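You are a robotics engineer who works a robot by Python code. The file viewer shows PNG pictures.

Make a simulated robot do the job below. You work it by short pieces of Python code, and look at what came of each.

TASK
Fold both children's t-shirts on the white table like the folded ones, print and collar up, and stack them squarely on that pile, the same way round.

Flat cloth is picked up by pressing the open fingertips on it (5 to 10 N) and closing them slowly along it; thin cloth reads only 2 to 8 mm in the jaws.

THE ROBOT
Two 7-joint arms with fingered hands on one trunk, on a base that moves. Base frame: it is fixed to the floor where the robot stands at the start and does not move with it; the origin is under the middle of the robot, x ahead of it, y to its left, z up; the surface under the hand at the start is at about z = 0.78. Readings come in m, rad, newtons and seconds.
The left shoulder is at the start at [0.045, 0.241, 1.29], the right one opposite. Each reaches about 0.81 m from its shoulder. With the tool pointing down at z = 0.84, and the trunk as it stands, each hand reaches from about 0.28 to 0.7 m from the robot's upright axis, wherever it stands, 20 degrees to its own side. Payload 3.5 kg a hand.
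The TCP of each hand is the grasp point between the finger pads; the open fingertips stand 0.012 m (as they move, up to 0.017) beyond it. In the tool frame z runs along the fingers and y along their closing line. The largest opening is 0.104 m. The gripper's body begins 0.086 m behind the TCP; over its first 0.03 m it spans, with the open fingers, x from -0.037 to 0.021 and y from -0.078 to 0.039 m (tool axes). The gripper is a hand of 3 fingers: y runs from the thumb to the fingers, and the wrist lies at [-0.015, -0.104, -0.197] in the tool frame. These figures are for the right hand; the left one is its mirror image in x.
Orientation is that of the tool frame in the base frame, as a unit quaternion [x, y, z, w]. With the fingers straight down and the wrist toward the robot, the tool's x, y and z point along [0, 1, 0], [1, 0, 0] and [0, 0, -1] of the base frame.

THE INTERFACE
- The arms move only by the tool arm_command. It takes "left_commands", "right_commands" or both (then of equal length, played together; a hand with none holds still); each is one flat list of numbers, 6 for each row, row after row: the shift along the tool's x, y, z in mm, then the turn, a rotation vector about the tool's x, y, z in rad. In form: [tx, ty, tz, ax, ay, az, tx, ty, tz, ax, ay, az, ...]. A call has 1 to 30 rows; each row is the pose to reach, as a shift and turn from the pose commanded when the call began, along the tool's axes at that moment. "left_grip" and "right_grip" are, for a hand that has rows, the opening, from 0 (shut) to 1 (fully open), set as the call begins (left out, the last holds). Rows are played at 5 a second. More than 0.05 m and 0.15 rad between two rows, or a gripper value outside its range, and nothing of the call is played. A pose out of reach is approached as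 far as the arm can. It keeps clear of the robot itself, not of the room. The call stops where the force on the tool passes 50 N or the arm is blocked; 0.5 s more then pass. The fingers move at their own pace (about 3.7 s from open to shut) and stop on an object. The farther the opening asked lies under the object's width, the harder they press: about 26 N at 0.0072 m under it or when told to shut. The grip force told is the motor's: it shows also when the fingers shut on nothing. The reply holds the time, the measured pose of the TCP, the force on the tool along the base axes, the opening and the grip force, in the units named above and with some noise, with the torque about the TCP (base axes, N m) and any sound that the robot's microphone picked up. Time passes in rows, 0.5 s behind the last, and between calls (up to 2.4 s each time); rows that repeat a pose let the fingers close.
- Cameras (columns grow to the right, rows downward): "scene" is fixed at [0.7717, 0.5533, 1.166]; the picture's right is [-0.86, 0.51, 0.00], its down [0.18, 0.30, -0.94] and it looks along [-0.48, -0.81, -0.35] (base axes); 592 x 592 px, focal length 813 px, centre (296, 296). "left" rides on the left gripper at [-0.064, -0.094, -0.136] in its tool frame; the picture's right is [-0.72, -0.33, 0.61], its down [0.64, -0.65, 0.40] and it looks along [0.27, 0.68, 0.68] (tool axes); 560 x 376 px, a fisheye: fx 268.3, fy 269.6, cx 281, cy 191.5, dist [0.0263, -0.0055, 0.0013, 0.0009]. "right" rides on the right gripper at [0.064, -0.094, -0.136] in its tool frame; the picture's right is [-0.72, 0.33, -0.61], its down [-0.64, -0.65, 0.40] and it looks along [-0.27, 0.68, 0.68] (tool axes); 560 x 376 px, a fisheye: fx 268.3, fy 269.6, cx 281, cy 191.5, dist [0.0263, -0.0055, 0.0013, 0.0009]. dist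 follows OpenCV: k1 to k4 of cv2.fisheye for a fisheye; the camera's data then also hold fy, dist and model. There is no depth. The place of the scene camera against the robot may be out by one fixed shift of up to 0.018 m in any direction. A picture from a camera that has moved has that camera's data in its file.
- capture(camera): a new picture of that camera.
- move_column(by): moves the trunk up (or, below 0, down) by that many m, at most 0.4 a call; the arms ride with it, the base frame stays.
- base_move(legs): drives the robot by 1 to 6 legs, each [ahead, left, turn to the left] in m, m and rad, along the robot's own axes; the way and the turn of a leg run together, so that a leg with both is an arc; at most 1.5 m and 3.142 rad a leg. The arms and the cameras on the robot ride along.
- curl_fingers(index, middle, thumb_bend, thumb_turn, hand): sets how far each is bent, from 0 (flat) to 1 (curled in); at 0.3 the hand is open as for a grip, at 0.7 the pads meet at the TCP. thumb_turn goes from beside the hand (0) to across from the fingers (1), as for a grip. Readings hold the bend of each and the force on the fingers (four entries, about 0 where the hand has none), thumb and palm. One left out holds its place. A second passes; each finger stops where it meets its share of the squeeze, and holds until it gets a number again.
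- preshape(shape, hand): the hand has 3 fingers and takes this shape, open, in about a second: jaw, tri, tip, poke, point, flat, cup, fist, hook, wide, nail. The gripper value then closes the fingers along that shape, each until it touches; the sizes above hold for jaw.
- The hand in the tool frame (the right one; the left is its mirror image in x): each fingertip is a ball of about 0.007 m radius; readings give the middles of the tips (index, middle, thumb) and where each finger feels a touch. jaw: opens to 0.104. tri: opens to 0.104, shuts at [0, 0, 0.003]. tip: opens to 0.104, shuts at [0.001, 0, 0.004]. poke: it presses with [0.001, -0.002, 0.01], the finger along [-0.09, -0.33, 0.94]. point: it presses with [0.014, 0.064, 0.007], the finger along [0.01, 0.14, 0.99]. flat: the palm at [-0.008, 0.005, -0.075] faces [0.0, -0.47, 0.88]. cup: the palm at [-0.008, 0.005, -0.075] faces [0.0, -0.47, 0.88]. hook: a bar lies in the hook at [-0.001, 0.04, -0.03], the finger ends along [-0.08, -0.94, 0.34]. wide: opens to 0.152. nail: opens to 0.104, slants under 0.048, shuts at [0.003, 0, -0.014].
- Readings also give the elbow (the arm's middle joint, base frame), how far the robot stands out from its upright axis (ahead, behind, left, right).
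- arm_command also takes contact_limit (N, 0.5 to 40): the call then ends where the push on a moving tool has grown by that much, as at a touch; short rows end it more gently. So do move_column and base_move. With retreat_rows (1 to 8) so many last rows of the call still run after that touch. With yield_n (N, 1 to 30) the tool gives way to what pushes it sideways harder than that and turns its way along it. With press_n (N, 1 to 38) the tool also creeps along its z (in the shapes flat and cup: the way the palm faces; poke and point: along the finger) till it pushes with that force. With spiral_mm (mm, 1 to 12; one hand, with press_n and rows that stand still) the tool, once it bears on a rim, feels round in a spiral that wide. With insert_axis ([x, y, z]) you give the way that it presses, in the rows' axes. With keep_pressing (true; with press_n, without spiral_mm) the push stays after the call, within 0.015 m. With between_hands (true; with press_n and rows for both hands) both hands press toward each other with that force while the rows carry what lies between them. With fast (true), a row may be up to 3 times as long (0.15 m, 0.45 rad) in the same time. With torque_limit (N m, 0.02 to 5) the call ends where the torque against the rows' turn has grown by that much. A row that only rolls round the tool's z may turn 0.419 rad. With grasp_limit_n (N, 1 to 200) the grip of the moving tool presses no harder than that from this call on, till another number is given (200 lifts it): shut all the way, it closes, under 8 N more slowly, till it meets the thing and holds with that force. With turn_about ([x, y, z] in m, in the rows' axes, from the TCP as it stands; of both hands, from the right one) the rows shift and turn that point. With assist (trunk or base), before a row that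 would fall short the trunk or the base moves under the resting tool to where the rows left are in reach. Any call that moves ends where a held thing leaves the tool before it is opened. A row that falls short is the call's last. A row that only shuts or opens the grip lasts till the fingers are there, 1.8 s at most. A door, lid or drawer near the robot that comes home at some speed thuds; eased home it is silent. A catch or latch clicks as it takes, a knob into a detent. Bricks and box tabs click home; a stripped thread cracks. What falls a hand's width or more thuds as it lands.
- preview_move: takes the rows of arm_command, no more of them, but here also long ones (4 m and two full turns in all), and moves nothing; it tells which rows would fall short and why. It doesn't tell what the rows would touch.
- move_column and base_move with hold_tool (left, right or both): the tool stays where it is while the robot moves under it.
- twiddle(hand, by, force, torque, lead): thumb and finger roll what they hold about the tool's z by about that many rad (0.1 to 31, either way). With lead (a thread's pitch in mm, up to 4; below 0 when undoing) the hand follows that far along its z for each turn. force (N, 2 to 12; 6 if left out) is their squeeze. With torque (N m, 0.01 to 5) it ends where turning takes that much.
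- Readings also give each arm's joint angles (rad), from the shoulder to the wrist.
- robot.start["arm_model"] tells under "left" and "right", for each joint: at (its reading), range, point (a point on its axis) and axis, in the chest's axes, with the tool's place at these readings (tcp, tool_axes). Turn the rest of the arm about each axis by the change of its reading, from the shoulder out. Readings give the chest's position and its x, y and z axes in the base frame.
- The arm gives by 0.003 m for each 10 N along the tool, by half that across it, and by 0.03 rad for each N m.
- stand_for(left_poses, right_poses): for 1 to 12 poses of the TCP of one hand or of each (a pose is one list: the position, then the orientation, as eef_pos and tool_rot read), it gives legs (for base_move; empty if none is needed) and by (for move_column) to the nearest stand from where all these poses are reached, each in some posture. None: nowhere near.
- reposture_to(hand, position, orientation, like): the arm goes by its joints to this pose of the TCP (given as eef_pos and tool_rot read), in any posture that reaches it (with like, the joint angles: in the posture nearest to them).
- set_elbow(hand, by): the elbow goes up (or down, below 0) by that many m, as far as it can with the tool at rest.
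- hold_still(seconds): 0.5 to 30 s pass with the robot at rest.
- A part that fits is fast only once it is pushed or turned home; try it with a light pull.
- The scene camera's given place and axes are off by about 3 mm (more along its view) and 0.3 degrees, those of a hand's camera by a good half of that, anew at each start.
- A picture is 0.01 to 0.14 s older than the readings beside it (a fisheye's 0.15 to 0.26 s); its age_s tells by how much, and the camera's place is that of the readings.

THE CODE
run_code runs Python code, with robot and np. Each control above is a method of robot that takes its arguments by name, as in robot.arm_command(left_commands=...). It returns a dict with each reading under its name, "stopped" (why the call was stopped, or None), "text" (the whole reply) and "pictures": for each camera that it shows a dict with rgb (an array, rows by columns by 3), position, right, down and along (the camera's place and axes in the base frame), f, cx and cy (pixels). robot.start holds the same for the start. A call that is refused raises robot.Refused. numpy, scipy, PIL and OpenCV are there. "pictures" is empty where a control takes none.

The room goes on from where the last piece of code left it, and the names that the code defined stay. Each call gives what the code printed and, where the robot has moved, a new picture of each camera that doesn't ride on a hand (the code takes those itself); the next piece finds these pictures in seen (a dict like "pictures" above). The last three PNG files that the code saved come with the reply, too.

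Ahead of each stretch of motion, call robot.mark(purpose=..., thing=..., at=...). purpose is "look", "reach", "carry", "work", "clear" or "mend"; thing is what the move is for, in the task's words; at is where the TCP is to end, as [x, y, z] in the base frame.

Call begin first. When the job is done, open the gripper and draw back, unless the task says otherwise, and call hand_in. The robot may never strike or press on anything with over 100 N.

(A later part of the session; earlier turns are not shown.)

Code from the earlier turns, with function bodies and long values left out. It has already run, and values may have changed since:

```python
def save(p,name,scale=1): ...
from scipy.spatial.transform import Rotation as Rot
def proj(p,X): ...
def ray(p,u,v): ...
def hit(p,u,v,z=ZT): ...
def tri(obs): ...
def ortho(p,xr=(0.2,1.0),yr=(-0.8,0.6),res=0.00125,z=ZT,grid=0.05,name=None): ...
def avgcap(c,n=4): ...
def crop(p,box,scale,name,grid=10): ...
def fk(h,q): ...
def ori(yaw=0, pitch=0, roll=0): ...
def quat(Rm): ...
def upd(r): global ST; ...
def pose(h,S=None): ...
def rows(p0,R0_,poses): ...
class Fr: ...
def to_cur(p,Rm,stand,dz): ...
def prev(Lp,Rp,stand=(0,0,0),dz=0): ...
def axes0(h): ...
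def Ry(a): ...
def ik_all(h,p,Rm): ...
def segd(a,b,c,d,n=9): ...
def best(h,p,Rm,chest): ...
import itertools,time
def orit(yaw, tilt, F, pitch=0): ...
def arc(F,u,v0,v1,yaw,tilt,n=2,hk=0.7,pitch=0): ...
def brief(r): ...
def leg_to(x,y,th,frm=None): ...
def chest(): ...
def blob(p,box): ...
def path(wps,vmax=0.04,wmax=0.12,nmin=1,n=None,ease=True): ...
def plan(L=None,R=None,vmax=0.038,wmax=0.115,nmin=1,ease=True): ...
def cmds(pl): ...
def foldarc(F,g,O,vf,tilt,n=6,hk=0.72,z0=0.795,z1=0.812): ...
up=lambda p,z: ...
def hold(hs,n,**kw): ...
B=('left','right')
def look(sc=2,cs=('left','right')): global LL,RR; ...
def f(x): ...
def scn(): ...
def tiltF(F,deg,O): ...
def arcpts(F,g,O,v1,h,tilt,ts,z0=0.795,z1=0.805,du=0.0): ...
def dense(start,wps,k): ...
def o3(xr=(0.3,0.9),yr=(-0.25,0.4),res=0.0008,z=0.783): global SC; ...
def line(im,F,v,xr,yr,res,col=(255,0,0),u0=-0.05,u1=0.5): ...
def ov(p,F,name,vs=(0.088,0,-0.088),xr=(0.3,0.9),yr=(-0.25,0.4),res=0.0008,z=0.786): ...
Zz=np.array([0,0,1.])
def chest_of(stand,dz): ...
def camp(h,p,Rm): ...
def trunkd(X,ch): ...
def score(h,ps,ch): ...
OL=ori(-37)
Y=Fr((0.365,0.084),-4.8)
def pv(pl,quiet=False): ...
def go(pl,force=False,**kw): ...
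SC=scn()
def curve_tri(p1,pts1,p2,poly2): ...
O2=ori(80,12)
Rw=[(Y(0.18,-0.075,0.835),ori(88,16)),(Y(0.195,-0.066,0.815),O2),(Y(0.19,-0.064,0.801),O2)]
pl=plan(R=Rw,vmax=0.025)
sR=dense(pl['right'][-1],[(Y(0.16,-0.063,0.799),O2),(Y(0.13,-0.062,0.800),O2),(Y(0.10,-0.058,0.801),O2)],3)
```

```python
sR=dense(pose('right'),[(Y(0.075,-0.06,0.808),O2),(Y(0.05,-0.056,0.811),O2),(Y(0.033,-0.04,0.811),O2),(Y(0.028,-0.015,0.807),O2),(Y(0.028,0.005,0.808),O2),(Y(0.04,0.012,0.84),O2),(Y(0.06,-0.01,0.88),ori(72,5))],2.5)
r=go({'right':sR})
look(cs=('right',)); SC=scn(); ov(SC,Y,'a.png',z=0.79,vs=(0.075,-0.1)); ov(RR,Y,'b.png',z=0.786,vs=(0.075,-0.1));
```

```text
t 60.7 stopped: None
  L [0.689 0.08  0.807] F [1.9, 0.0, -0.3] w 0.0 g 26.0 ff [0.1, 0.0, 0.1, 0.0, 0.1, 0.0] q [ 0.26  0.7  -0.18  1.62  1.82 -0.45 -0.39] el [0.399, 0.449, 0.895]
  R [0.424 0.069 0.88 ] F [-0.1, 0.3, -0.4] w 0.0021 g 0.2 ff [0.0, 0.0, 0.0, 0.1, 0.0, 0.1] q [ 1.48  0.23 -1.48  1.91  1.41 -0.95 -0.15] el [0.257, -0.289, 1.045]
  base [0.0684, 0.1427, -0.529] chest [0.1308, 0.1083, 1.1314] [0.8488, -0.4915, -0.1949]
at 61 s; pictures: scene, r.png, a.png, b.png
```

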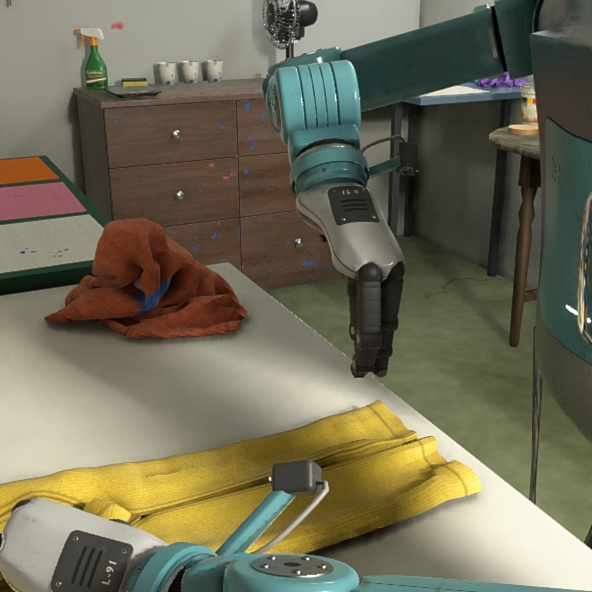

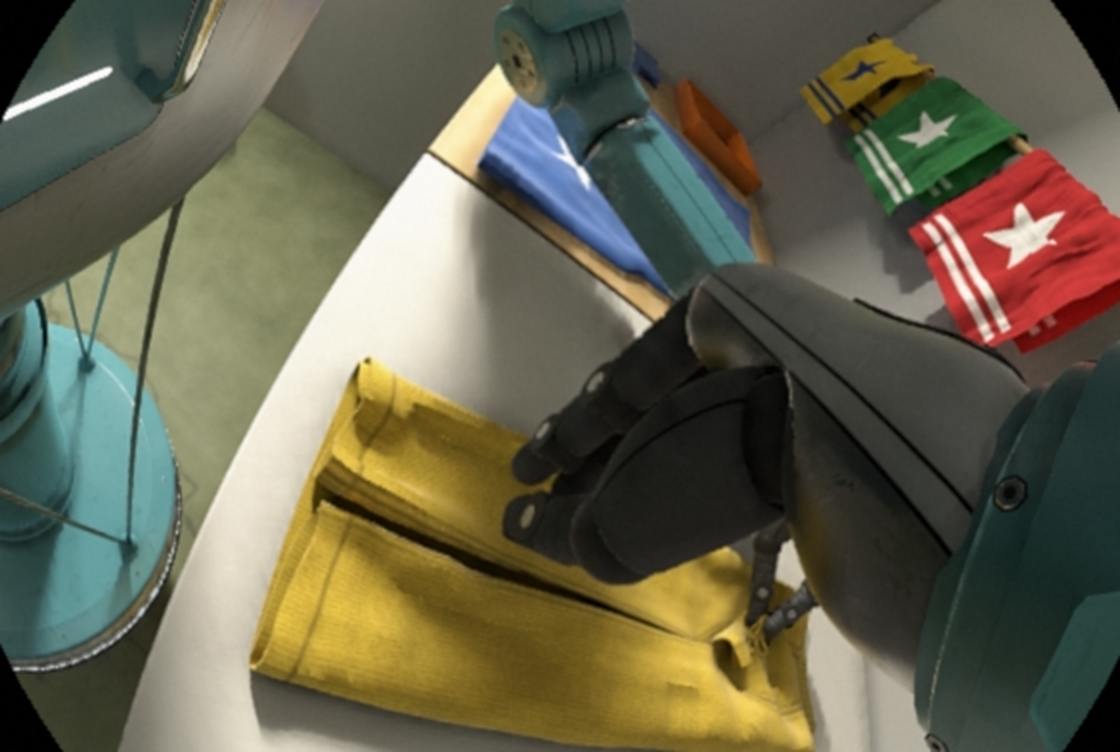

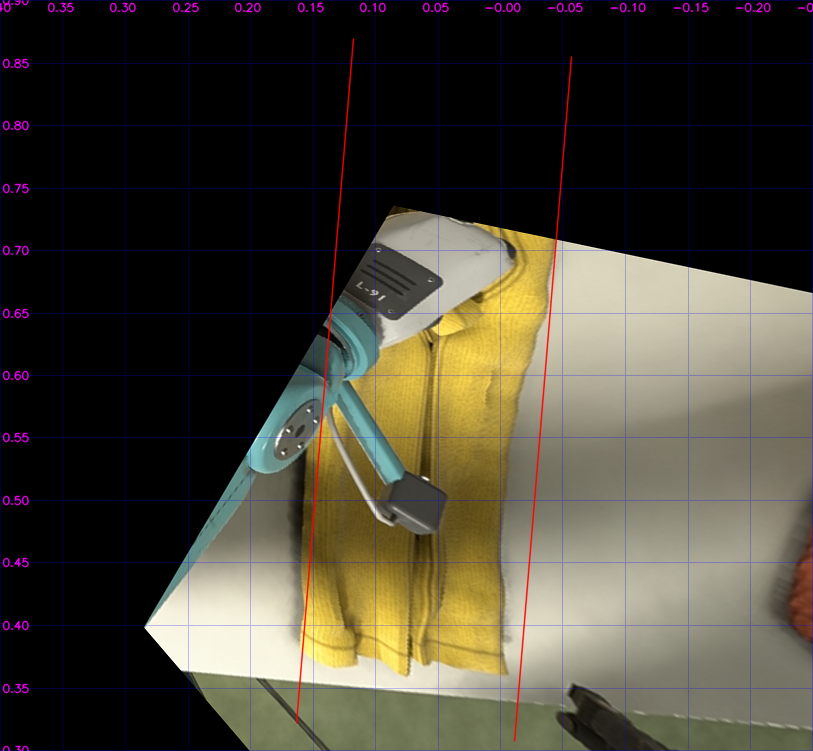

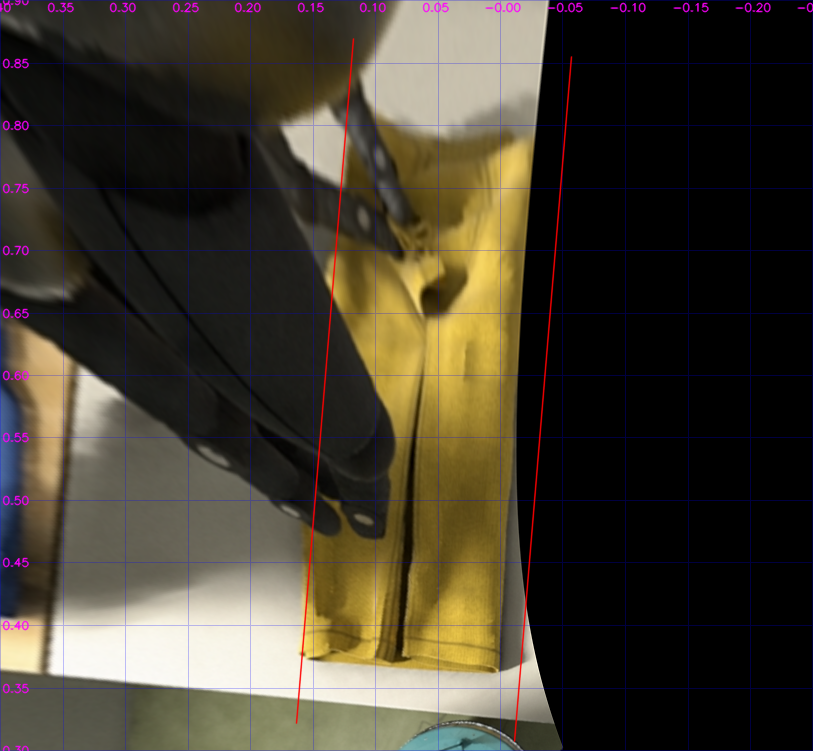

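```python
pL,OLn=pose('left'); V=np.r_[Y.v,0]; U=np.r_[Y.u,0]
robot.mark(purpose='clear',thing='yellow t-shirt, right sleeve',at=Y(0.31,0.07,0.91).tolist())
Lw=[(pL+0.002*Zz*i+0.002*V*i,OLn) for i in range(1,4)]+dense((pL+0.006*Zz+0.006*V,OLn),[(pL+0.025*V+0.014*Zz,OLn),(pL+0.05*V+0.045*Zz,tiltF(Y,-35,OL)),(Y(0.31,0.07,0.91),ori(-25,5,-8))],3)
r=go({'left':Lw},left_grip=0.25)
look(cs=('left',)); SC=scn(); ov(LL,Y,'a.png',z=0.788,vs=(0.075,-0.085),xr=(0.45,0.88),yr=(-0.12,0.25),res=0.0005);
```

```text
Traceback (most recent call last):
  File "code41", line 5, in <module>
    r=go({'left':Lw},left_grip=0.25)
  File "code38", line 8, in go
    r=upd(robot.arm_command(**cmds(pl),**kw)); brief(r)
          ~~~~~~~~~~~~~~~~~^^^^^^^^^^^^^^^^^
Refused: row 10 steps farther than a row can; nothing moved
at 61 s; pictures: scene
```

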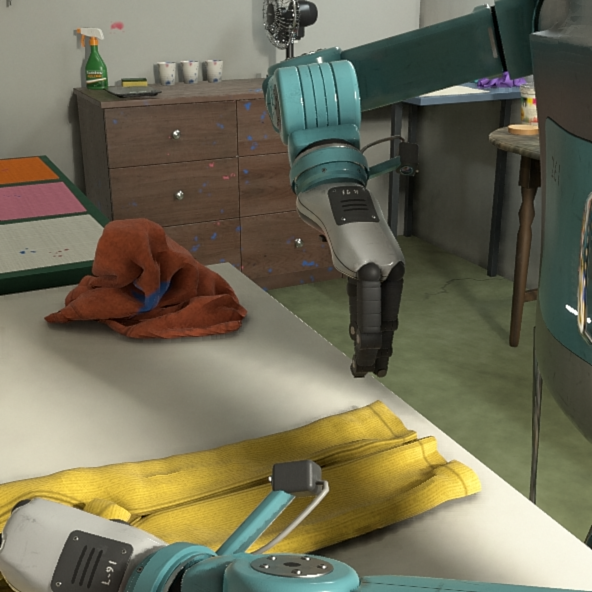

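```python
Lw=[(pL+0.002*Zz*i+0.002*V*i,OLn) for i in range(1,4)]+path([(pL+0.006*Zz+0.006*V,OLn),(pL+0.025*V+0.014*Zz,OLn),(pL+0.05*V+0.045*Zz,tiltF(Y,-35,OL)),(Y(0.31,0.07,0.91),ori(-25,5,-8))],vmax=0.025,wmax=0.11)
r=go({'left':Lw},left_grip=0.25)
look(cs=('left',)); SC=scn(); ov(LL,Y,'a.png',z=0.788,vs=(0.075,-0.085),xr=(0.45,0.88),yr=(-0.12,0.25),res=0.0005);
```

```text
t 63.8 stopped: None
  L [0.68  0.128 0.91 ] F [0.2, 0.5, -0.8] w 0.0255 g 0.1 ff [0.0, 0.0, 0.0, 0.0, 0.0, 0.1] q [ 0.77  0.99 -0.46  2.13  0.77 -1.38  0.87] el [0.492, 0.461, 0.994]
  R [0.424 0.07  0.88 ] F [0.1, 0.8, -0.5] w 0.0021 g 0.1 ff [0.0, 0.0, 0.0, 0.0, 0.0, 0.0] q [ 1.48  0.23 -1.48  1.91  1.41 -0.95 -0.15] el [0.257, -0.289, 1.045]
  base [0.0684, 0.1427, -0.529] chest [0.1309, 0.1084, 1.1314] [0.8488, -0.4915, -0.1949]
at 64 s; pictures: scene, l.png, a.png
```

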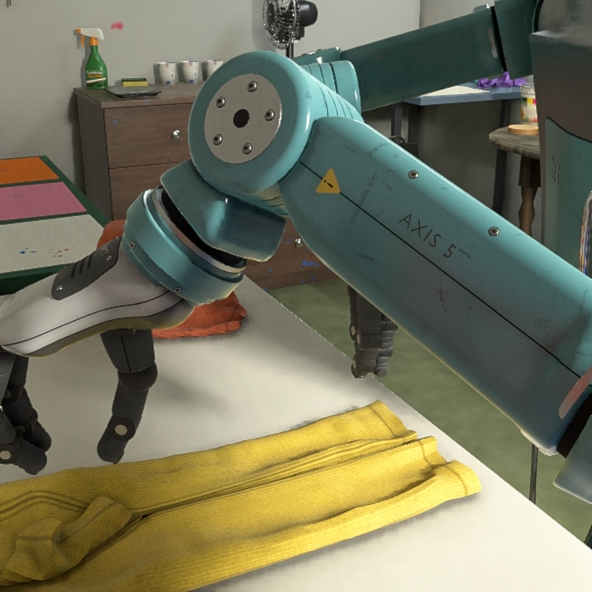

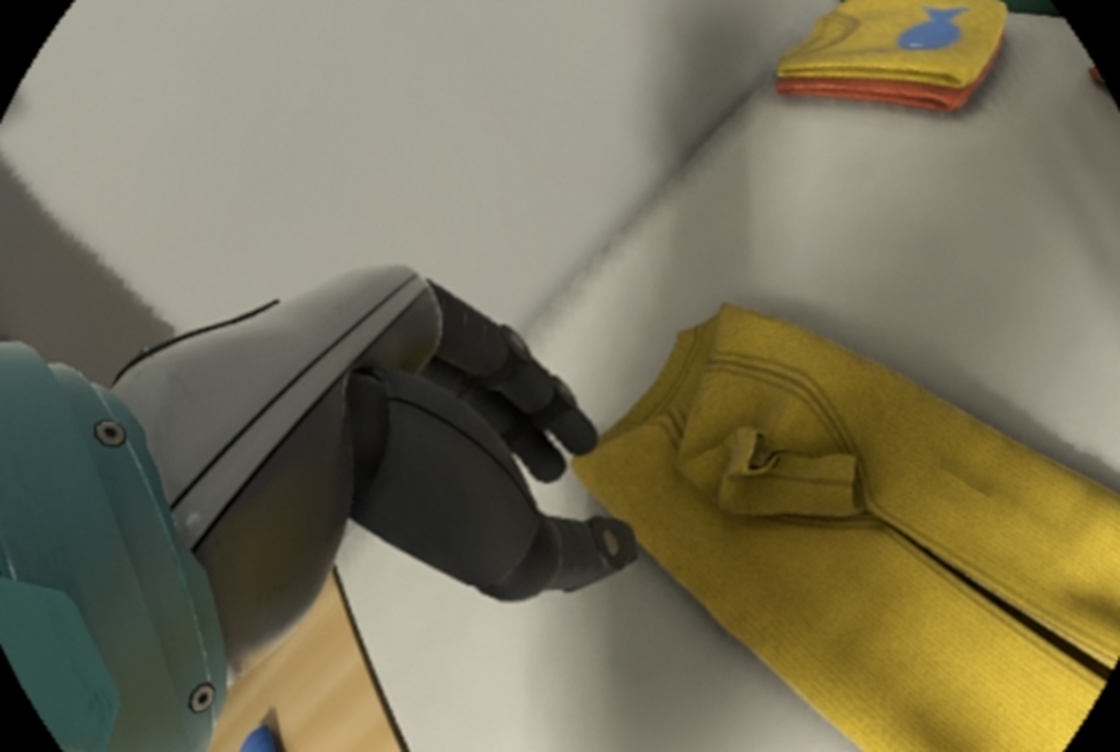

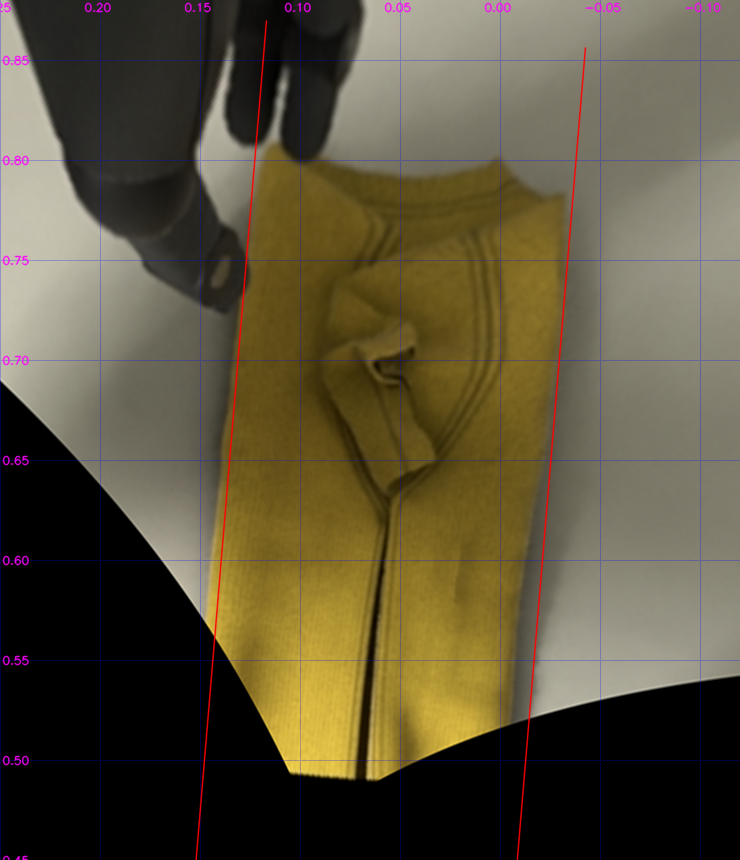

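```python
crop(SC,(0,470,170,592),6,'a.png');crop(LL,(320,160,460,280),7,'b.png')
for a,b in [((98,497),(427,227)),((140,517),(438,256))]:
    X,e=tri([(SC,*a),(LL,*b)]); print(X,np.round(e,4),Y.inv(X))
for X,e in curve_tri(LL,[(380,177),(400,187),(415,207)],SC,[(0,507),(30,500),(60,500),(85,503)]): print(X,Y.inv(X),round(e,4))
```

```text
[0.649 0.035 0.802] [0.003 0.003] [ 0.287 -0.025]
[0.626 0.054 0.788] [0.001 0.001] [ 0.263 -0.008]
[0.72  0.008 0.806] [ 0.36  -0.046] 0.0028
[0.697 0.007 0.8  ] [ 0.337 -0.049] 0.0
[0.669 0.021 0.799] [ 0.309 -0.037] 0.0001
at 64 s; pictures: a.png, b.png
```

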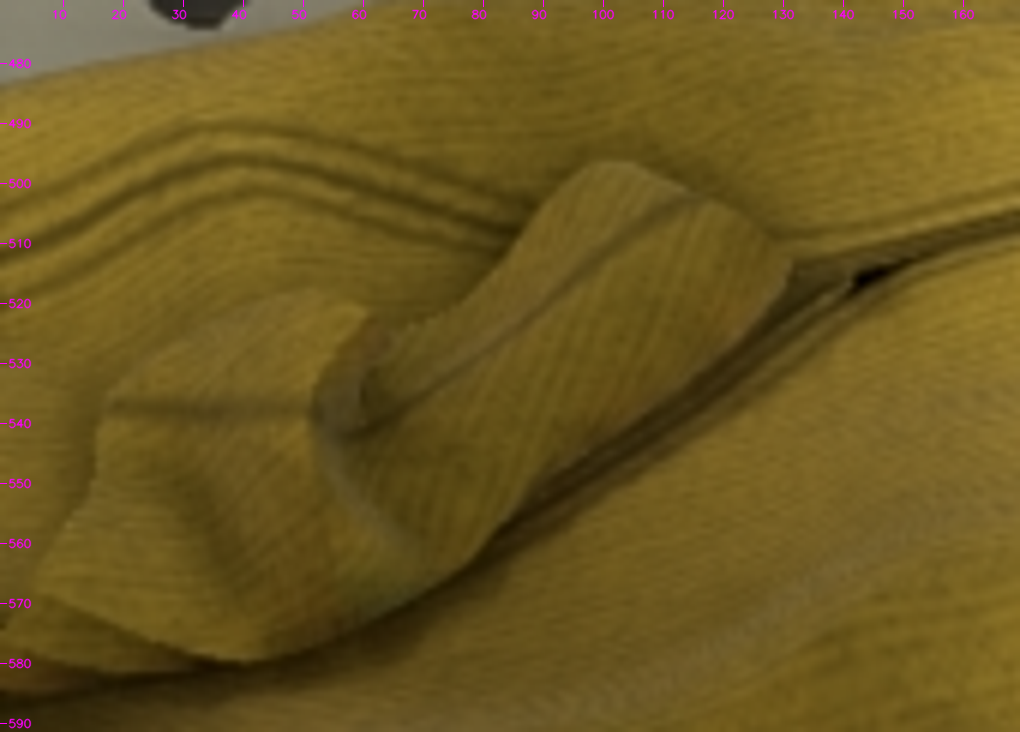

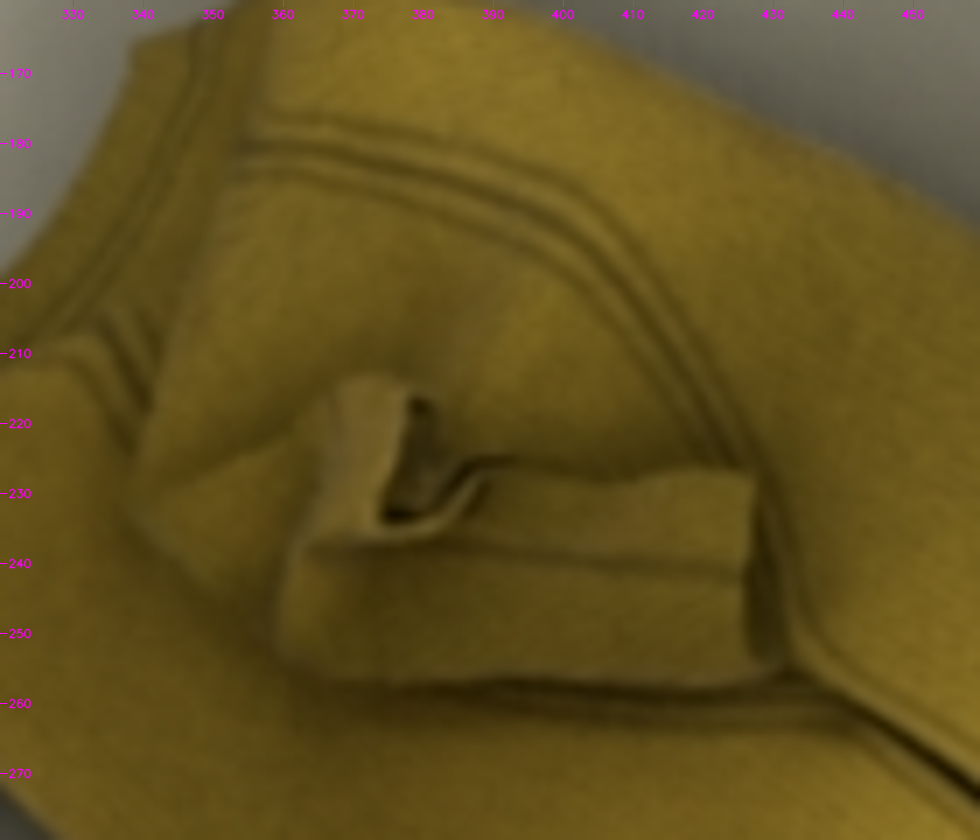

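```python
O1=ori(-8)
pl=plan(L=[(Y(0.315,-0.01,0.87),O1),(Y(0.316,-0.04,0.835),O1),(Y(0.316,-0.036,0.81),O1)],vmax=0.028)
pl['left']+=dense(pl['left'][-1],[(Y(0.316,-0.008,0.807),O1),(Y(0.314,0.025,0.804),O1),(Y(0.312,0.055,0.804),O1),(Y(0.31,0.08,0.812),O1),(Y(0.305,0.10,0.85),O1),(Y(0.29,0.11,0.895),O1)],2.5)
robot.mark(purpose='work',thing='yellow t-shirt, smooth the right sleeve',at=Y(0.31,0.08,0.812).tolist())
r=go(pl,left_grip=0.33)
look(cs=('left',)); SC=scn(); ov(LL,Y,'a.png',z=0.788,vs=(0.075,-0.085),xr=(0.45,0.88),yr=(-0.12,0.25),res=0.0005);
```

```text
t 68.7 stopped: None
  L [0.663 0.169 0.895] F [0.2, -0.3, -0.5] w 0.0326 g 0.0 ff [0.0, 0.0, 0.1, 0.1, 0.0, 0.0] q [ 0.83  0.99 -0.57  2.2   0.65 -1.72  1.12] el [0.499, 0.454, 0.997]
  R [0.424 0.07  0.88 ] F [0.7, 0.1, -0.4] w 0.0021 g 0.1 ff [0.0, 0.1, 0.0, 0.0, 0.0, 0.0] q [ 1.48  0.23 -1.48  1.91  1.41 -0.95 -0.15] el [0.257, -0.29, 1.044]
  base [0.0684, 0.1427, -0.529] chest [0.1309, 0.1083, 1.1313] [0.8488, -0.4915, -0.1951]
at 69 s; pictures: scene, l.png, a.png
```

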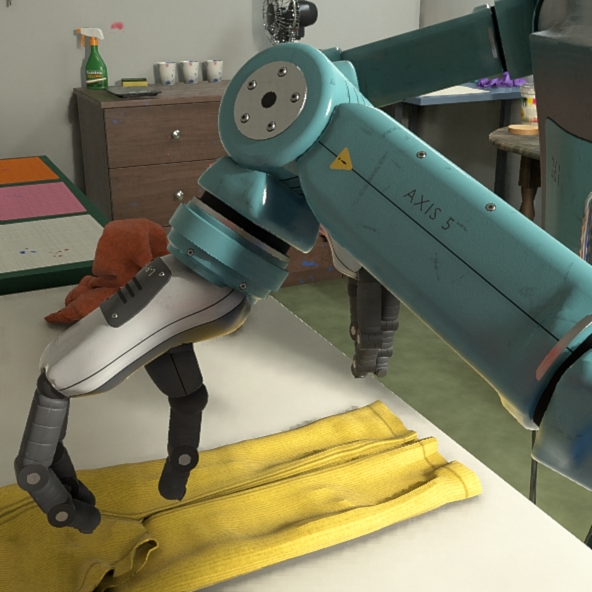

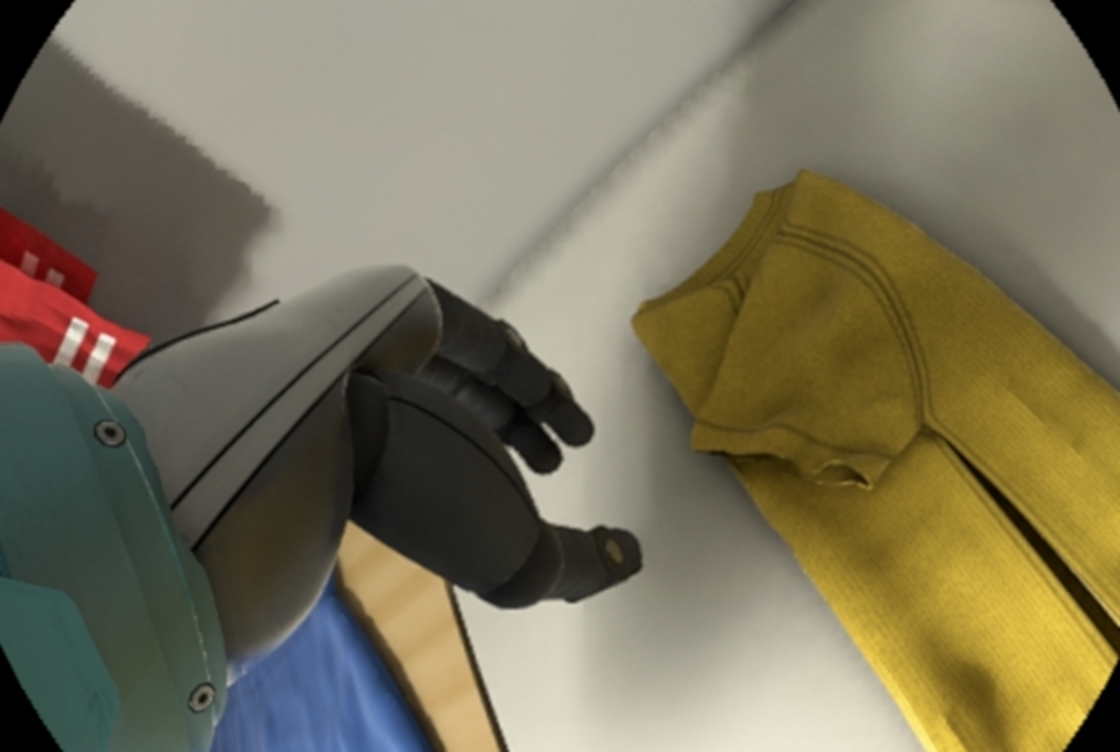

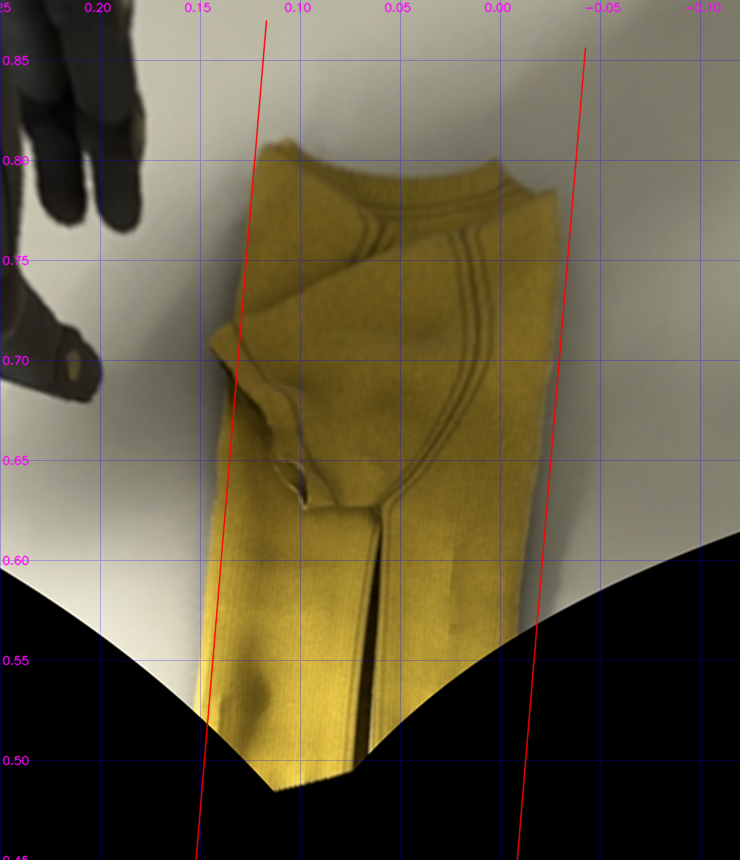

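```python
Y=Fr((0.364,0.080),-4.5)
def sym(F,u,v,z,toe,pitch=0,lean=0):
    # both hands: toe-in about z, then tilt about the shirt's cross axis (pitch>0: fingers point to +u)
    T=Rot.from_rotvec(np.r_[F.v,0]*np.radians(-pitch)).as_matrix()
    return (F(u,v,z),T@tiltF(F,-lean,ori(F.a-toe))),(F(u,-v,z),T@tiltF(F,lean,ori(F.a+toe)))
for pe in (0,20,35):
  out=[]
  for bx,dz in itertools.product((-0.06,-0.03,0,0.03,0.06,0.09,0.11),(0.16,0.2,0.24,0.28)):
    ch=chest_of((bx,0.10,-4.5),dz)
    a=score('left',[sym(Y,0.41,0.057,0.795,30)[0]],ch); m=score('left',[sym(Y,0.22,0.06,0.95,30,pe/2)[0]],ch)
    b=max((score('left',[sym(Y,0.06,0.06,0.81,t,pe)[0]],ch),t) for t in (30,45,60))
    out.append((float(round(min(a,m,b[0]),2)),bx,dz,float(round(a,2)),float(round(m,2)),np.round(b,2).tolist()))
  print(pe); [print('  ',o) for o in sorted(out,reverse=True)[:5]]
print([(bx,dz,round(score('left',[sym(Y,0.41,0.057,0.795,30)[0]],chest_of((bx,0.10,-4.5),dz)),2)) for bx in (0.06,0.09,0.11) for dz in (0.16,0.2,0.24)])
```

```text
0
   (0.14, 0.06, 0.16, 0.14, 0.54, [0.15, 60.0])
   (0.08, 0.03, 0.24, 0.21, 0.63, [0.08, 60.0])
   (0.06, 0.09, 0.16, 0.42, 0.42, [0.06, 60.0])
   (0.06, 0, 0.28, 0.06, 0.76, [0.14, 60.0])
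   (0.05, 0.06, 0.2, 0.33, 0.51, [0.05, 60.0])
20
   (0.01, 0.06, 0.16, 0.14, 0.4, [0.01, 60.0])
   (-0.03, 0.03, 0.2, 0.05, 0.49, [-0.03, 60.0])
   (-0.04, 0, 0.24, -0.04, 0.59, [-0.03, 60.0])
   (-0.07, 0.09, 0.16, 0.42, 0.29, [-0.07, 60.0])
   (-0.07, 0.03, 0.16, -0.07, 0.52, [0.09, 60.0])
35
   (-0.01, 0.06, 0.16, 0.14, 0.32, [-0.01, 60.0])
   (-0.04, 0.03, 0.2, 0.05, 0.39, [-0.04, 30.0])
   (-0.07, 0.09, 0.16, 0.42, 0.21, [-0.07, 60.0])
   (-0.07, 0.03, 0.16, -0.07, 0.43, [0.07, 45.0])
   (-0.1, 0, 0.24, -0.04, 0.48, [-0.1, 30.0])
[(0.06, 0.16, np.float64(0.14)), (0.06, 0.2, np.float64(0.33)), (0.06, 0.24, np.float64(0.5)), (0.09, 0.16, np.float64(0.42)), (0.09, 0.2, np.float64(0.62)), (0.09, 0.24, np.float64(0.76)), (0.11, 0.16, np.float64(0.6)), (0.11, 0.2, np.float64(0.77)), (0.11, 0.24, np.float64(0.81))]
at 69 s; pictures: none, as the robot has not moved
```

```python
OL=ori(-88); OR=ori(82)
gL=Y(0.235,0.001); gR=Y(0.075,0.0)
pl=plan(L=[(Y(0.25,0.03,0.86),ori(-65)),(up(gL,0.825),OL),(up(gL,0.80),OL)],R=[(up(gR,0.85),OR),(up(gR,0.80),OR)],vmax=0.03)
print(len(pl['left']),pv(pl))
```

```text
every row is in reach
15 True
at 69 s; pictures: scene
```

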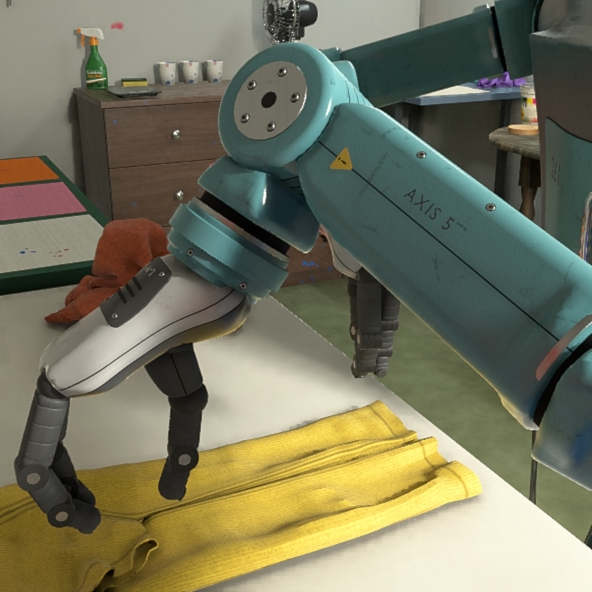

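```python
robot.mark(purpose='work',thing='yellow t-shirt, ease the flaps out to the width of the folded ones',at=up(gL,0.795).tolist())
r=go(pl,left_grip=0.46,right_grip=0.46)
r=hold(B,3,press_n=3)
r=hold(B,6,press_n=3,left_grip=0.81,right_grip=0.81)
look(); SC=scn(); ov(SC,Y,'a.png',z=0.786,vs=(0.088,-0.088));
```

```text
t 72.1 stopped: None
  L [0.599 0.062 0.8  ] F [0.0, 0.2, 1.0] w 0.0459 g 0.0 ff [0.0, 0.0, 0.0, 0.1, 0.1, 0.0] q [ 0.83  0.87 -0.77  1.87  1.23 -1.1  -0.32] el [0.499, 0.423, 0.97]
  R [0.439 0.074 0.8  ] F [0.5, 0.1, -0.8] w 0.0451 g 0.0 ff [0.0, 0.0, 0.0, 0.0, 0.0, 0.1] q [ 1.39  0.1  -1.58  1.63  1.5  -0.96 -0.52] el [0.27, -0.253, 1.016]
  base [0.0684, 0.1427, -0.529] chest [0.1309, 0.1084, 1.1315] [0.8488, -0.4915, -0.1949]
t 73.0 stopped: None
  L [0.599 0.062 0.799] F [0.6, 0.2, 1.0] w 0.0459 g 0.3 ff [0.0, 0.0, 0.0, 0.0, 0.0, 0.0] q [ 0.83  0.86 -0.77  1.87  1.23 -1.09 -0.32] el [0.499, 0.423, 0.969]
  R [0.439 0.074 0.796] F [0.4, 0.2, 1.5] w 0.0451 g 0.0 ff [0.1, 0.0, 0.0, 0.0, 0.1, 0.0] q [ 1.38  0.1  -1.59  1.62  1.49 -0.96 -0.53] el [0.269, -0.252, 1.014]
  base [0.0684, 0.1427, -0.529] chest [0.1307, 0.1084, 1.1316] [0.8488, -0.4915, -0.1947]
t 76.0 stopped: None
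  L [0.599 0.062 0.796] F [0.6, -0.4, 2.9] w 0.0529 g 0.3 ff [0.0, 0.0, 0.0, 0.0, 0.0, 0.0] q [ 0.82  0.86 -0.78  1.87  1.22 -1.09 -0.32] el [0.498, 0.424, 0.968]
  R [0.439 0.074 0.795] F [0.1, 1.1, 2.3] w 0.0484 g 0.7 ff [0.1, 0.0, 0.0, 0.0, 0.0, 0.1] q [ 1.38  0.1  -1.59  1.62  1.49 -0.96 -0.53] el [0.269, -0.252, 1.013]
  base [0.0684, 0.1427, -0.529] chest [0.1305, 0.1084, 1.1316] [0.8489, -0.4915, -0.1945]
at 76 s; pictures: scene, l.png, r.png, a.png
```

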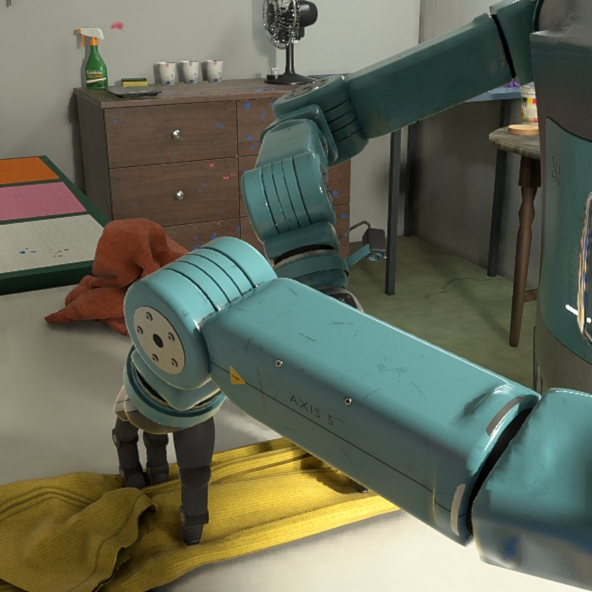

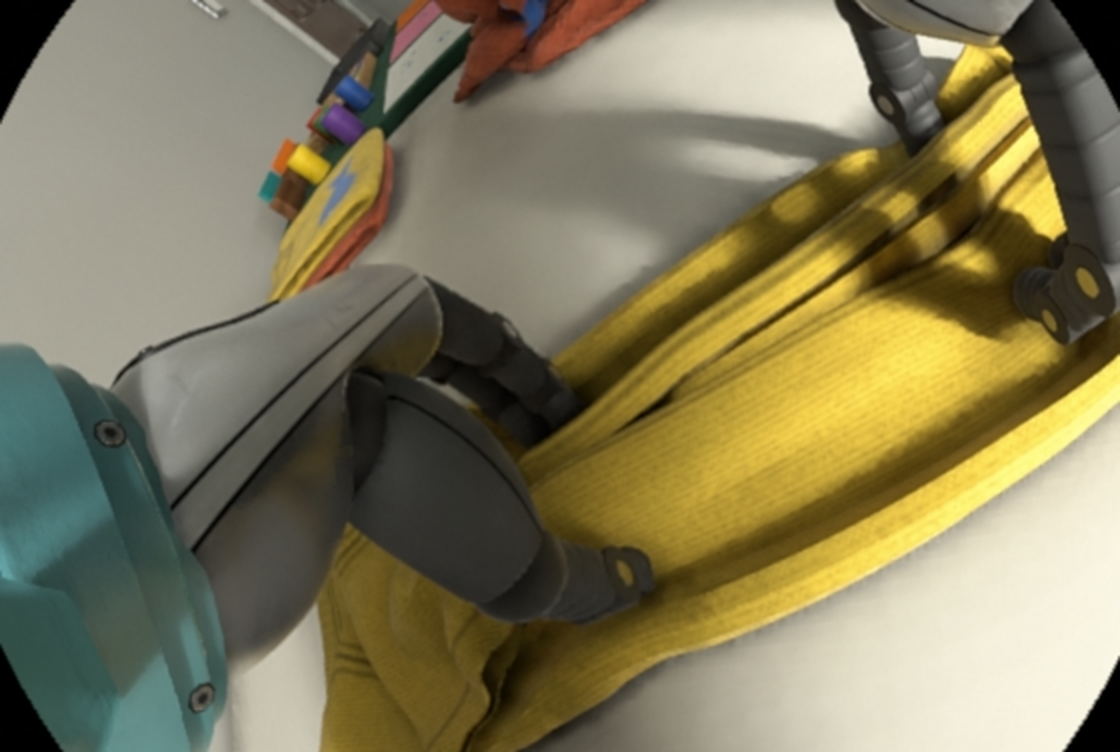

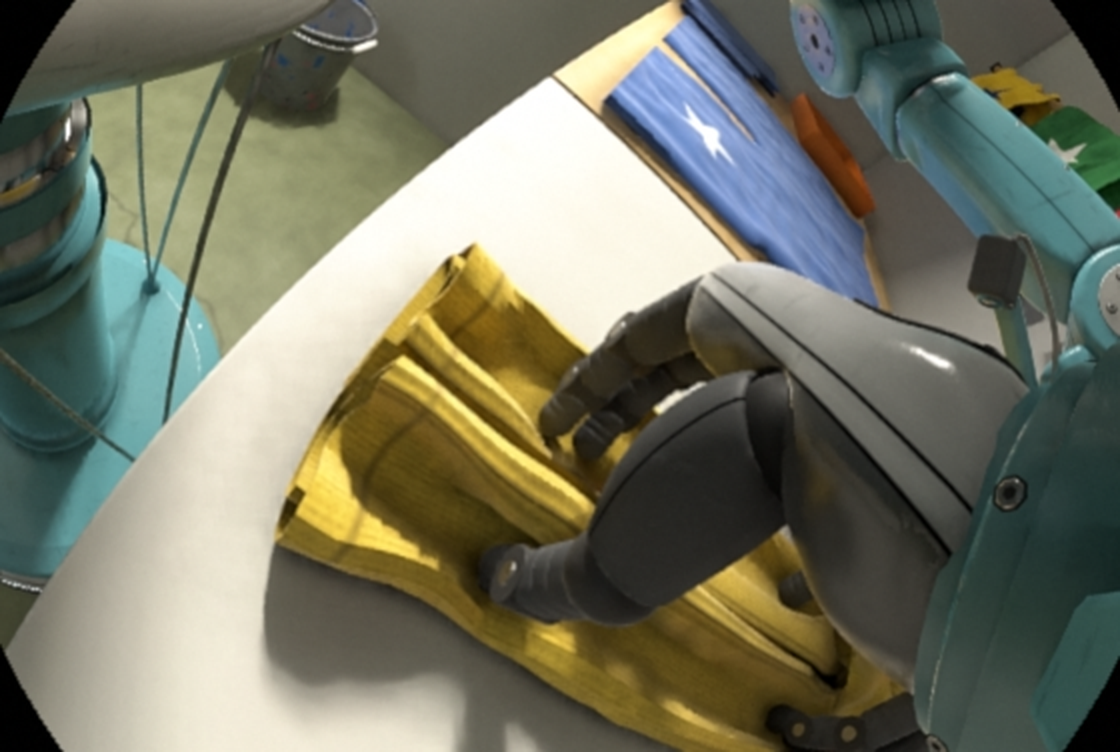

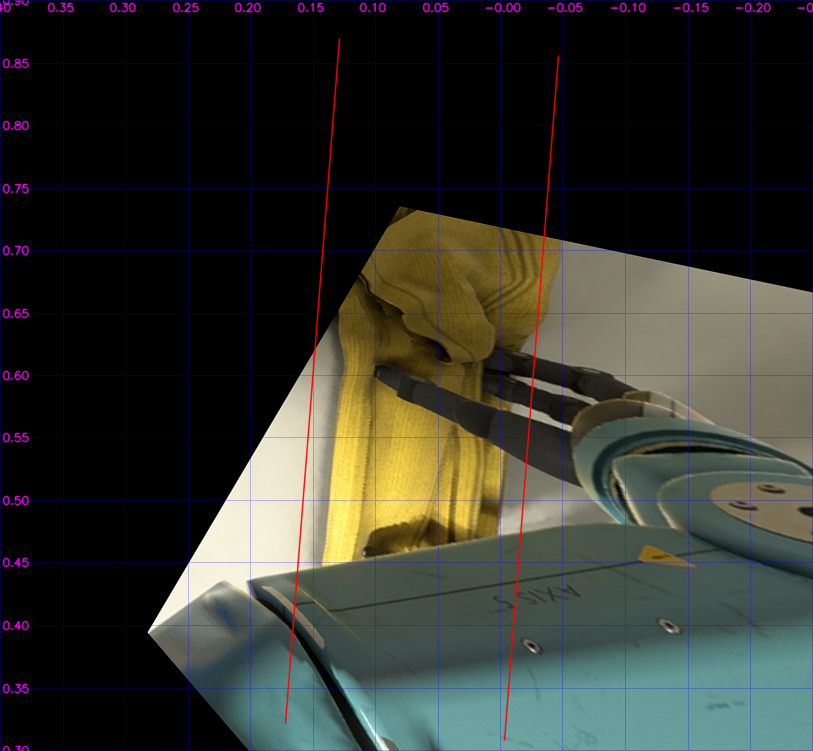

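```python
print(r['text'])
r=upd(robot.hold_still(seconds=0.5)); brief(r); print(r['left_fingertips'],r['right_fingertips'],r['left_bend'],r['right_bend'])
look(cs=()); ov(LL,Y,'a.png',z=0.786,vs=(0.088,-0.088),xr=(0.3,0.85),yr=(-0.12,0.25),res=0.0007); ov(RR,Y,'b.png',z=0.786,vs=(0.088,-0.088),xr=(0.3,0.85),yr=(-0.12,0.25),res=0.0007);
```

```text
time_s: 76.0
left_eef_pos: [0.5985, 0.0619, 0.7964]
left_tool_rot: [1.0, 0.019, 0.001, 0.003]
left_wrist_force: [0.6, -0.4, 2.9]
left_mean force: [0.34, -0.49, 2.7]
left_torque: [0.02, 0.06, -0.04]
left_width: 0.0529
left_finger_force: 0.3
left_shape: jaw
left_bend: [0.51, 0.47, 0.5, 1.0]
left_finger forces: [0.0, 0.0, 0.0, 0.0, 0.0, 0.0]
left_fingertips: [[-0.0062, 0.0309, 0.0039], [0.0108, 0.0386, 0.0033], [-0.0015, -0.0331, 0.0026]]
left_joint angles: [0.82, 0.864, -0.775, 1.866, 1.223, -1.087, -0.319]
left_elbow: [0.498, 0.424, 0.968]
right_eef_pos: [0.4388, 0.0743, 0.7955]
right_tool_rot: [0.069, 0.998, -0.001, 0.0]
right_wrist_force: [0.1, 1.1, 2.3]
right_mean force: [0.37, 0.93, 2.93]
right_torque: [-0.02, -0.05, 0.0]
right_width: 0.0484
right_finger_force: 0.7
right_shape: jaw
right_bend: [0.52, 0.5, 0.52, 1.0]
right_finger forces: [0.1, 0.0, 0.0, 0.0, 0.0, 0.1]
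right_fingertips: [[0.0069, 0.0303, 0.0043], [-0.0106, 0.0335, 0.0043], [0.0001, -0.0288, 0.0036]]
right_joint angles: [1.381, 0.101, -1.588, 1.625, 1.491, -0.96, -0.529]
right_elbow: [0.269, -0.252, 1.013]
left joints allow a turn about the tool's z of: [2.967, -1.745]
right joints allow a turn about the tool's z of: [2.443, -1.222]
trunk travel left (down, up): [-0.225, 0.529]
robot x, y, heading: [0.0684, 0.1427, -0.529]
stands out: [0.55, 0.24, 0.53, 0.3]
chest position: [0.1305, 0.1084, 1.1316]
chest axes: [[0.8489, -0.4915, -0.1945], [0.5011, 0.8654, 0.0001], [0.1683, -0.0975, 0.9809]]
t 76.7 stopped: None
  L [0.598 0.062 0.796] F [0.3, -0.4, 3.1] w 0.0526 g 0.4 ff [0.0, 0.0, 0.0, 0.0, 0.1, 0.0] q [ 0.82  0.86 -0.78  1.87  1.22 -1.09 -0.32] el [0.498, 0.424, 0.968]
  R [0.439 0.074 0.795] F [0.3, 1.1, 2.7] w 0.0484 g 0.7 ff [0.1, 0.0, 0.1, 0.0, 0.1, 0.0] q [ 1.38  0.1  -1.59  1.62  1.49 -0.96 -0.53] el [0.269, -0.252, 1.013]
  base [0.0684, 0.1427, -0.529] chest [0.1305, 0.1084, 1.1316] [0.8489, -0.4915, -0.1945]
[[-0.0062, 0.0309, 0.0039], [0.0108, 0.0386, 0.0033], [0.0003, -0.0331, 0.0029]] [[0.0069, 0.0303, 0.0043], [-0.0106, 0.0335, 0.0043], [0.0001, -0.0288, 0.0036]] [0.51, 0.47, 0.5, 1.0] [0.52, 0.5, 0.52, 1.0]
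at 77 s; pictures: scene, a.png, b.png
```

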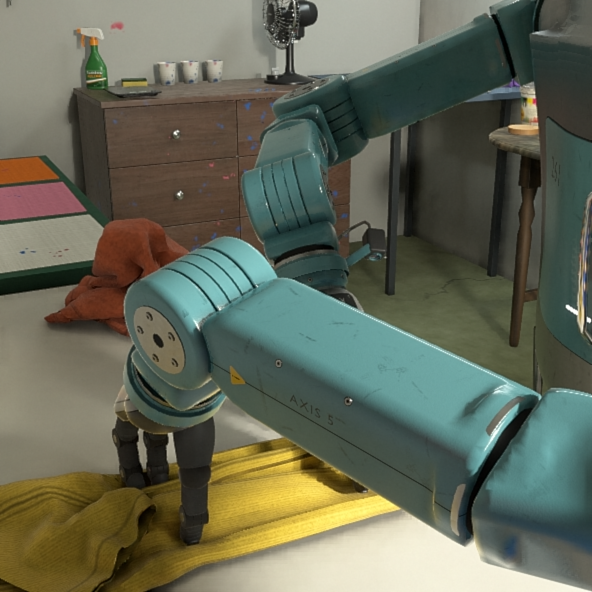

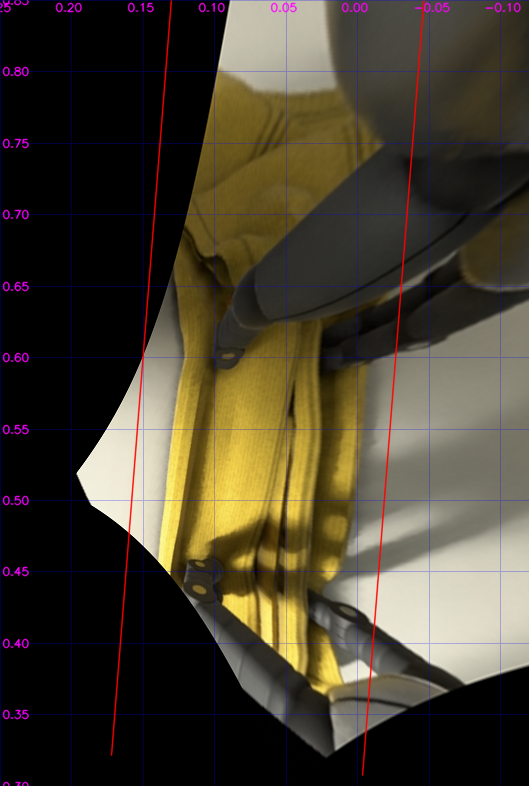

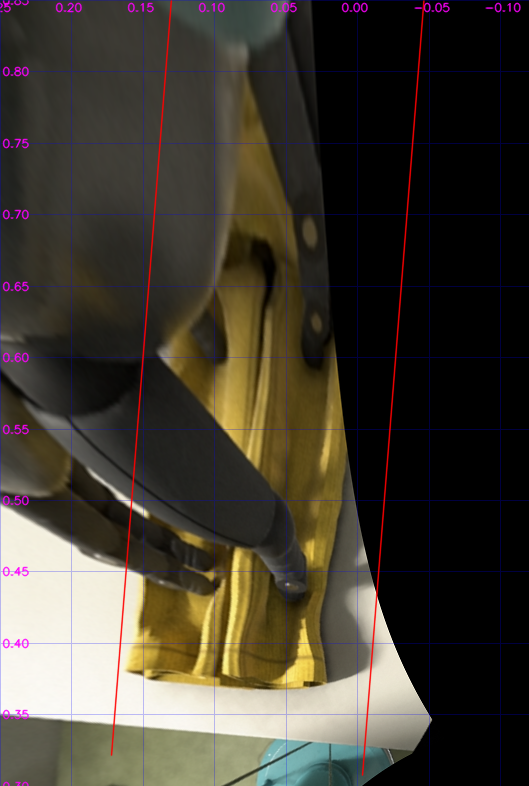

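```python
robot.mark(purpose='mend',thing='yellow t-shirt, flaps drawn in',at=up(gL,0.80).tolist())
pl={h:[(pose(h)[0]+Zz*0.001*i,pose(h)[1]) for i in range(1,6)] for h in B}
r=go(pl); print(r['left_fingertips'],r['right_fingertips'])
look(); ov(LL,Y,'a.png',z=0.786,vs=(0.088,-0.088),xr=(0.3,0.85),yr=(-0.12,0.25),res=0.0007);
```

```text
t 78.1 stopped: None
  L [0.598 0.062 0.8  ] F [0.0, -0.7, -0.1] w 0.0517 g 0.6 ff [0.1, 0.0, 0.0, 0.0, 0.0, 0.0] q [ 0.83  0.87 -0.77  1.87  1.23 -1.09 -0.31] el [0.499, 0.424, 0.97]
  R [0.439 0.073 0.8  ] F [0.2, 0.7, -0.4] w 0.0481 g 0.4 ff [0.0, 0.1, 0.1, 0.0, 0.1, 0.0] q [ 1.39  0.1  -1.58  1.63  1.5  -0.97 -0.52] el [0.269, -0.253, 1.015]
  base [0.0684, 0.1427, -0.529] chest [0.1308, 0.1083, 1.1316] [0.8488, -0.4915, -0.1948]
[[-0.0062, 0.0309, 0.0039], [0.0105, 0.0359, 0.0046], [0.0003, -0.0331, 0.0029]] [[0.0069, 0.0303, 0.0043], [-0.0104, 0.0317, 0.0034], [0.0001, -0.0288, 0.0036]]
at 78 s; pictures: scene, l.png, r.png, a.png
```

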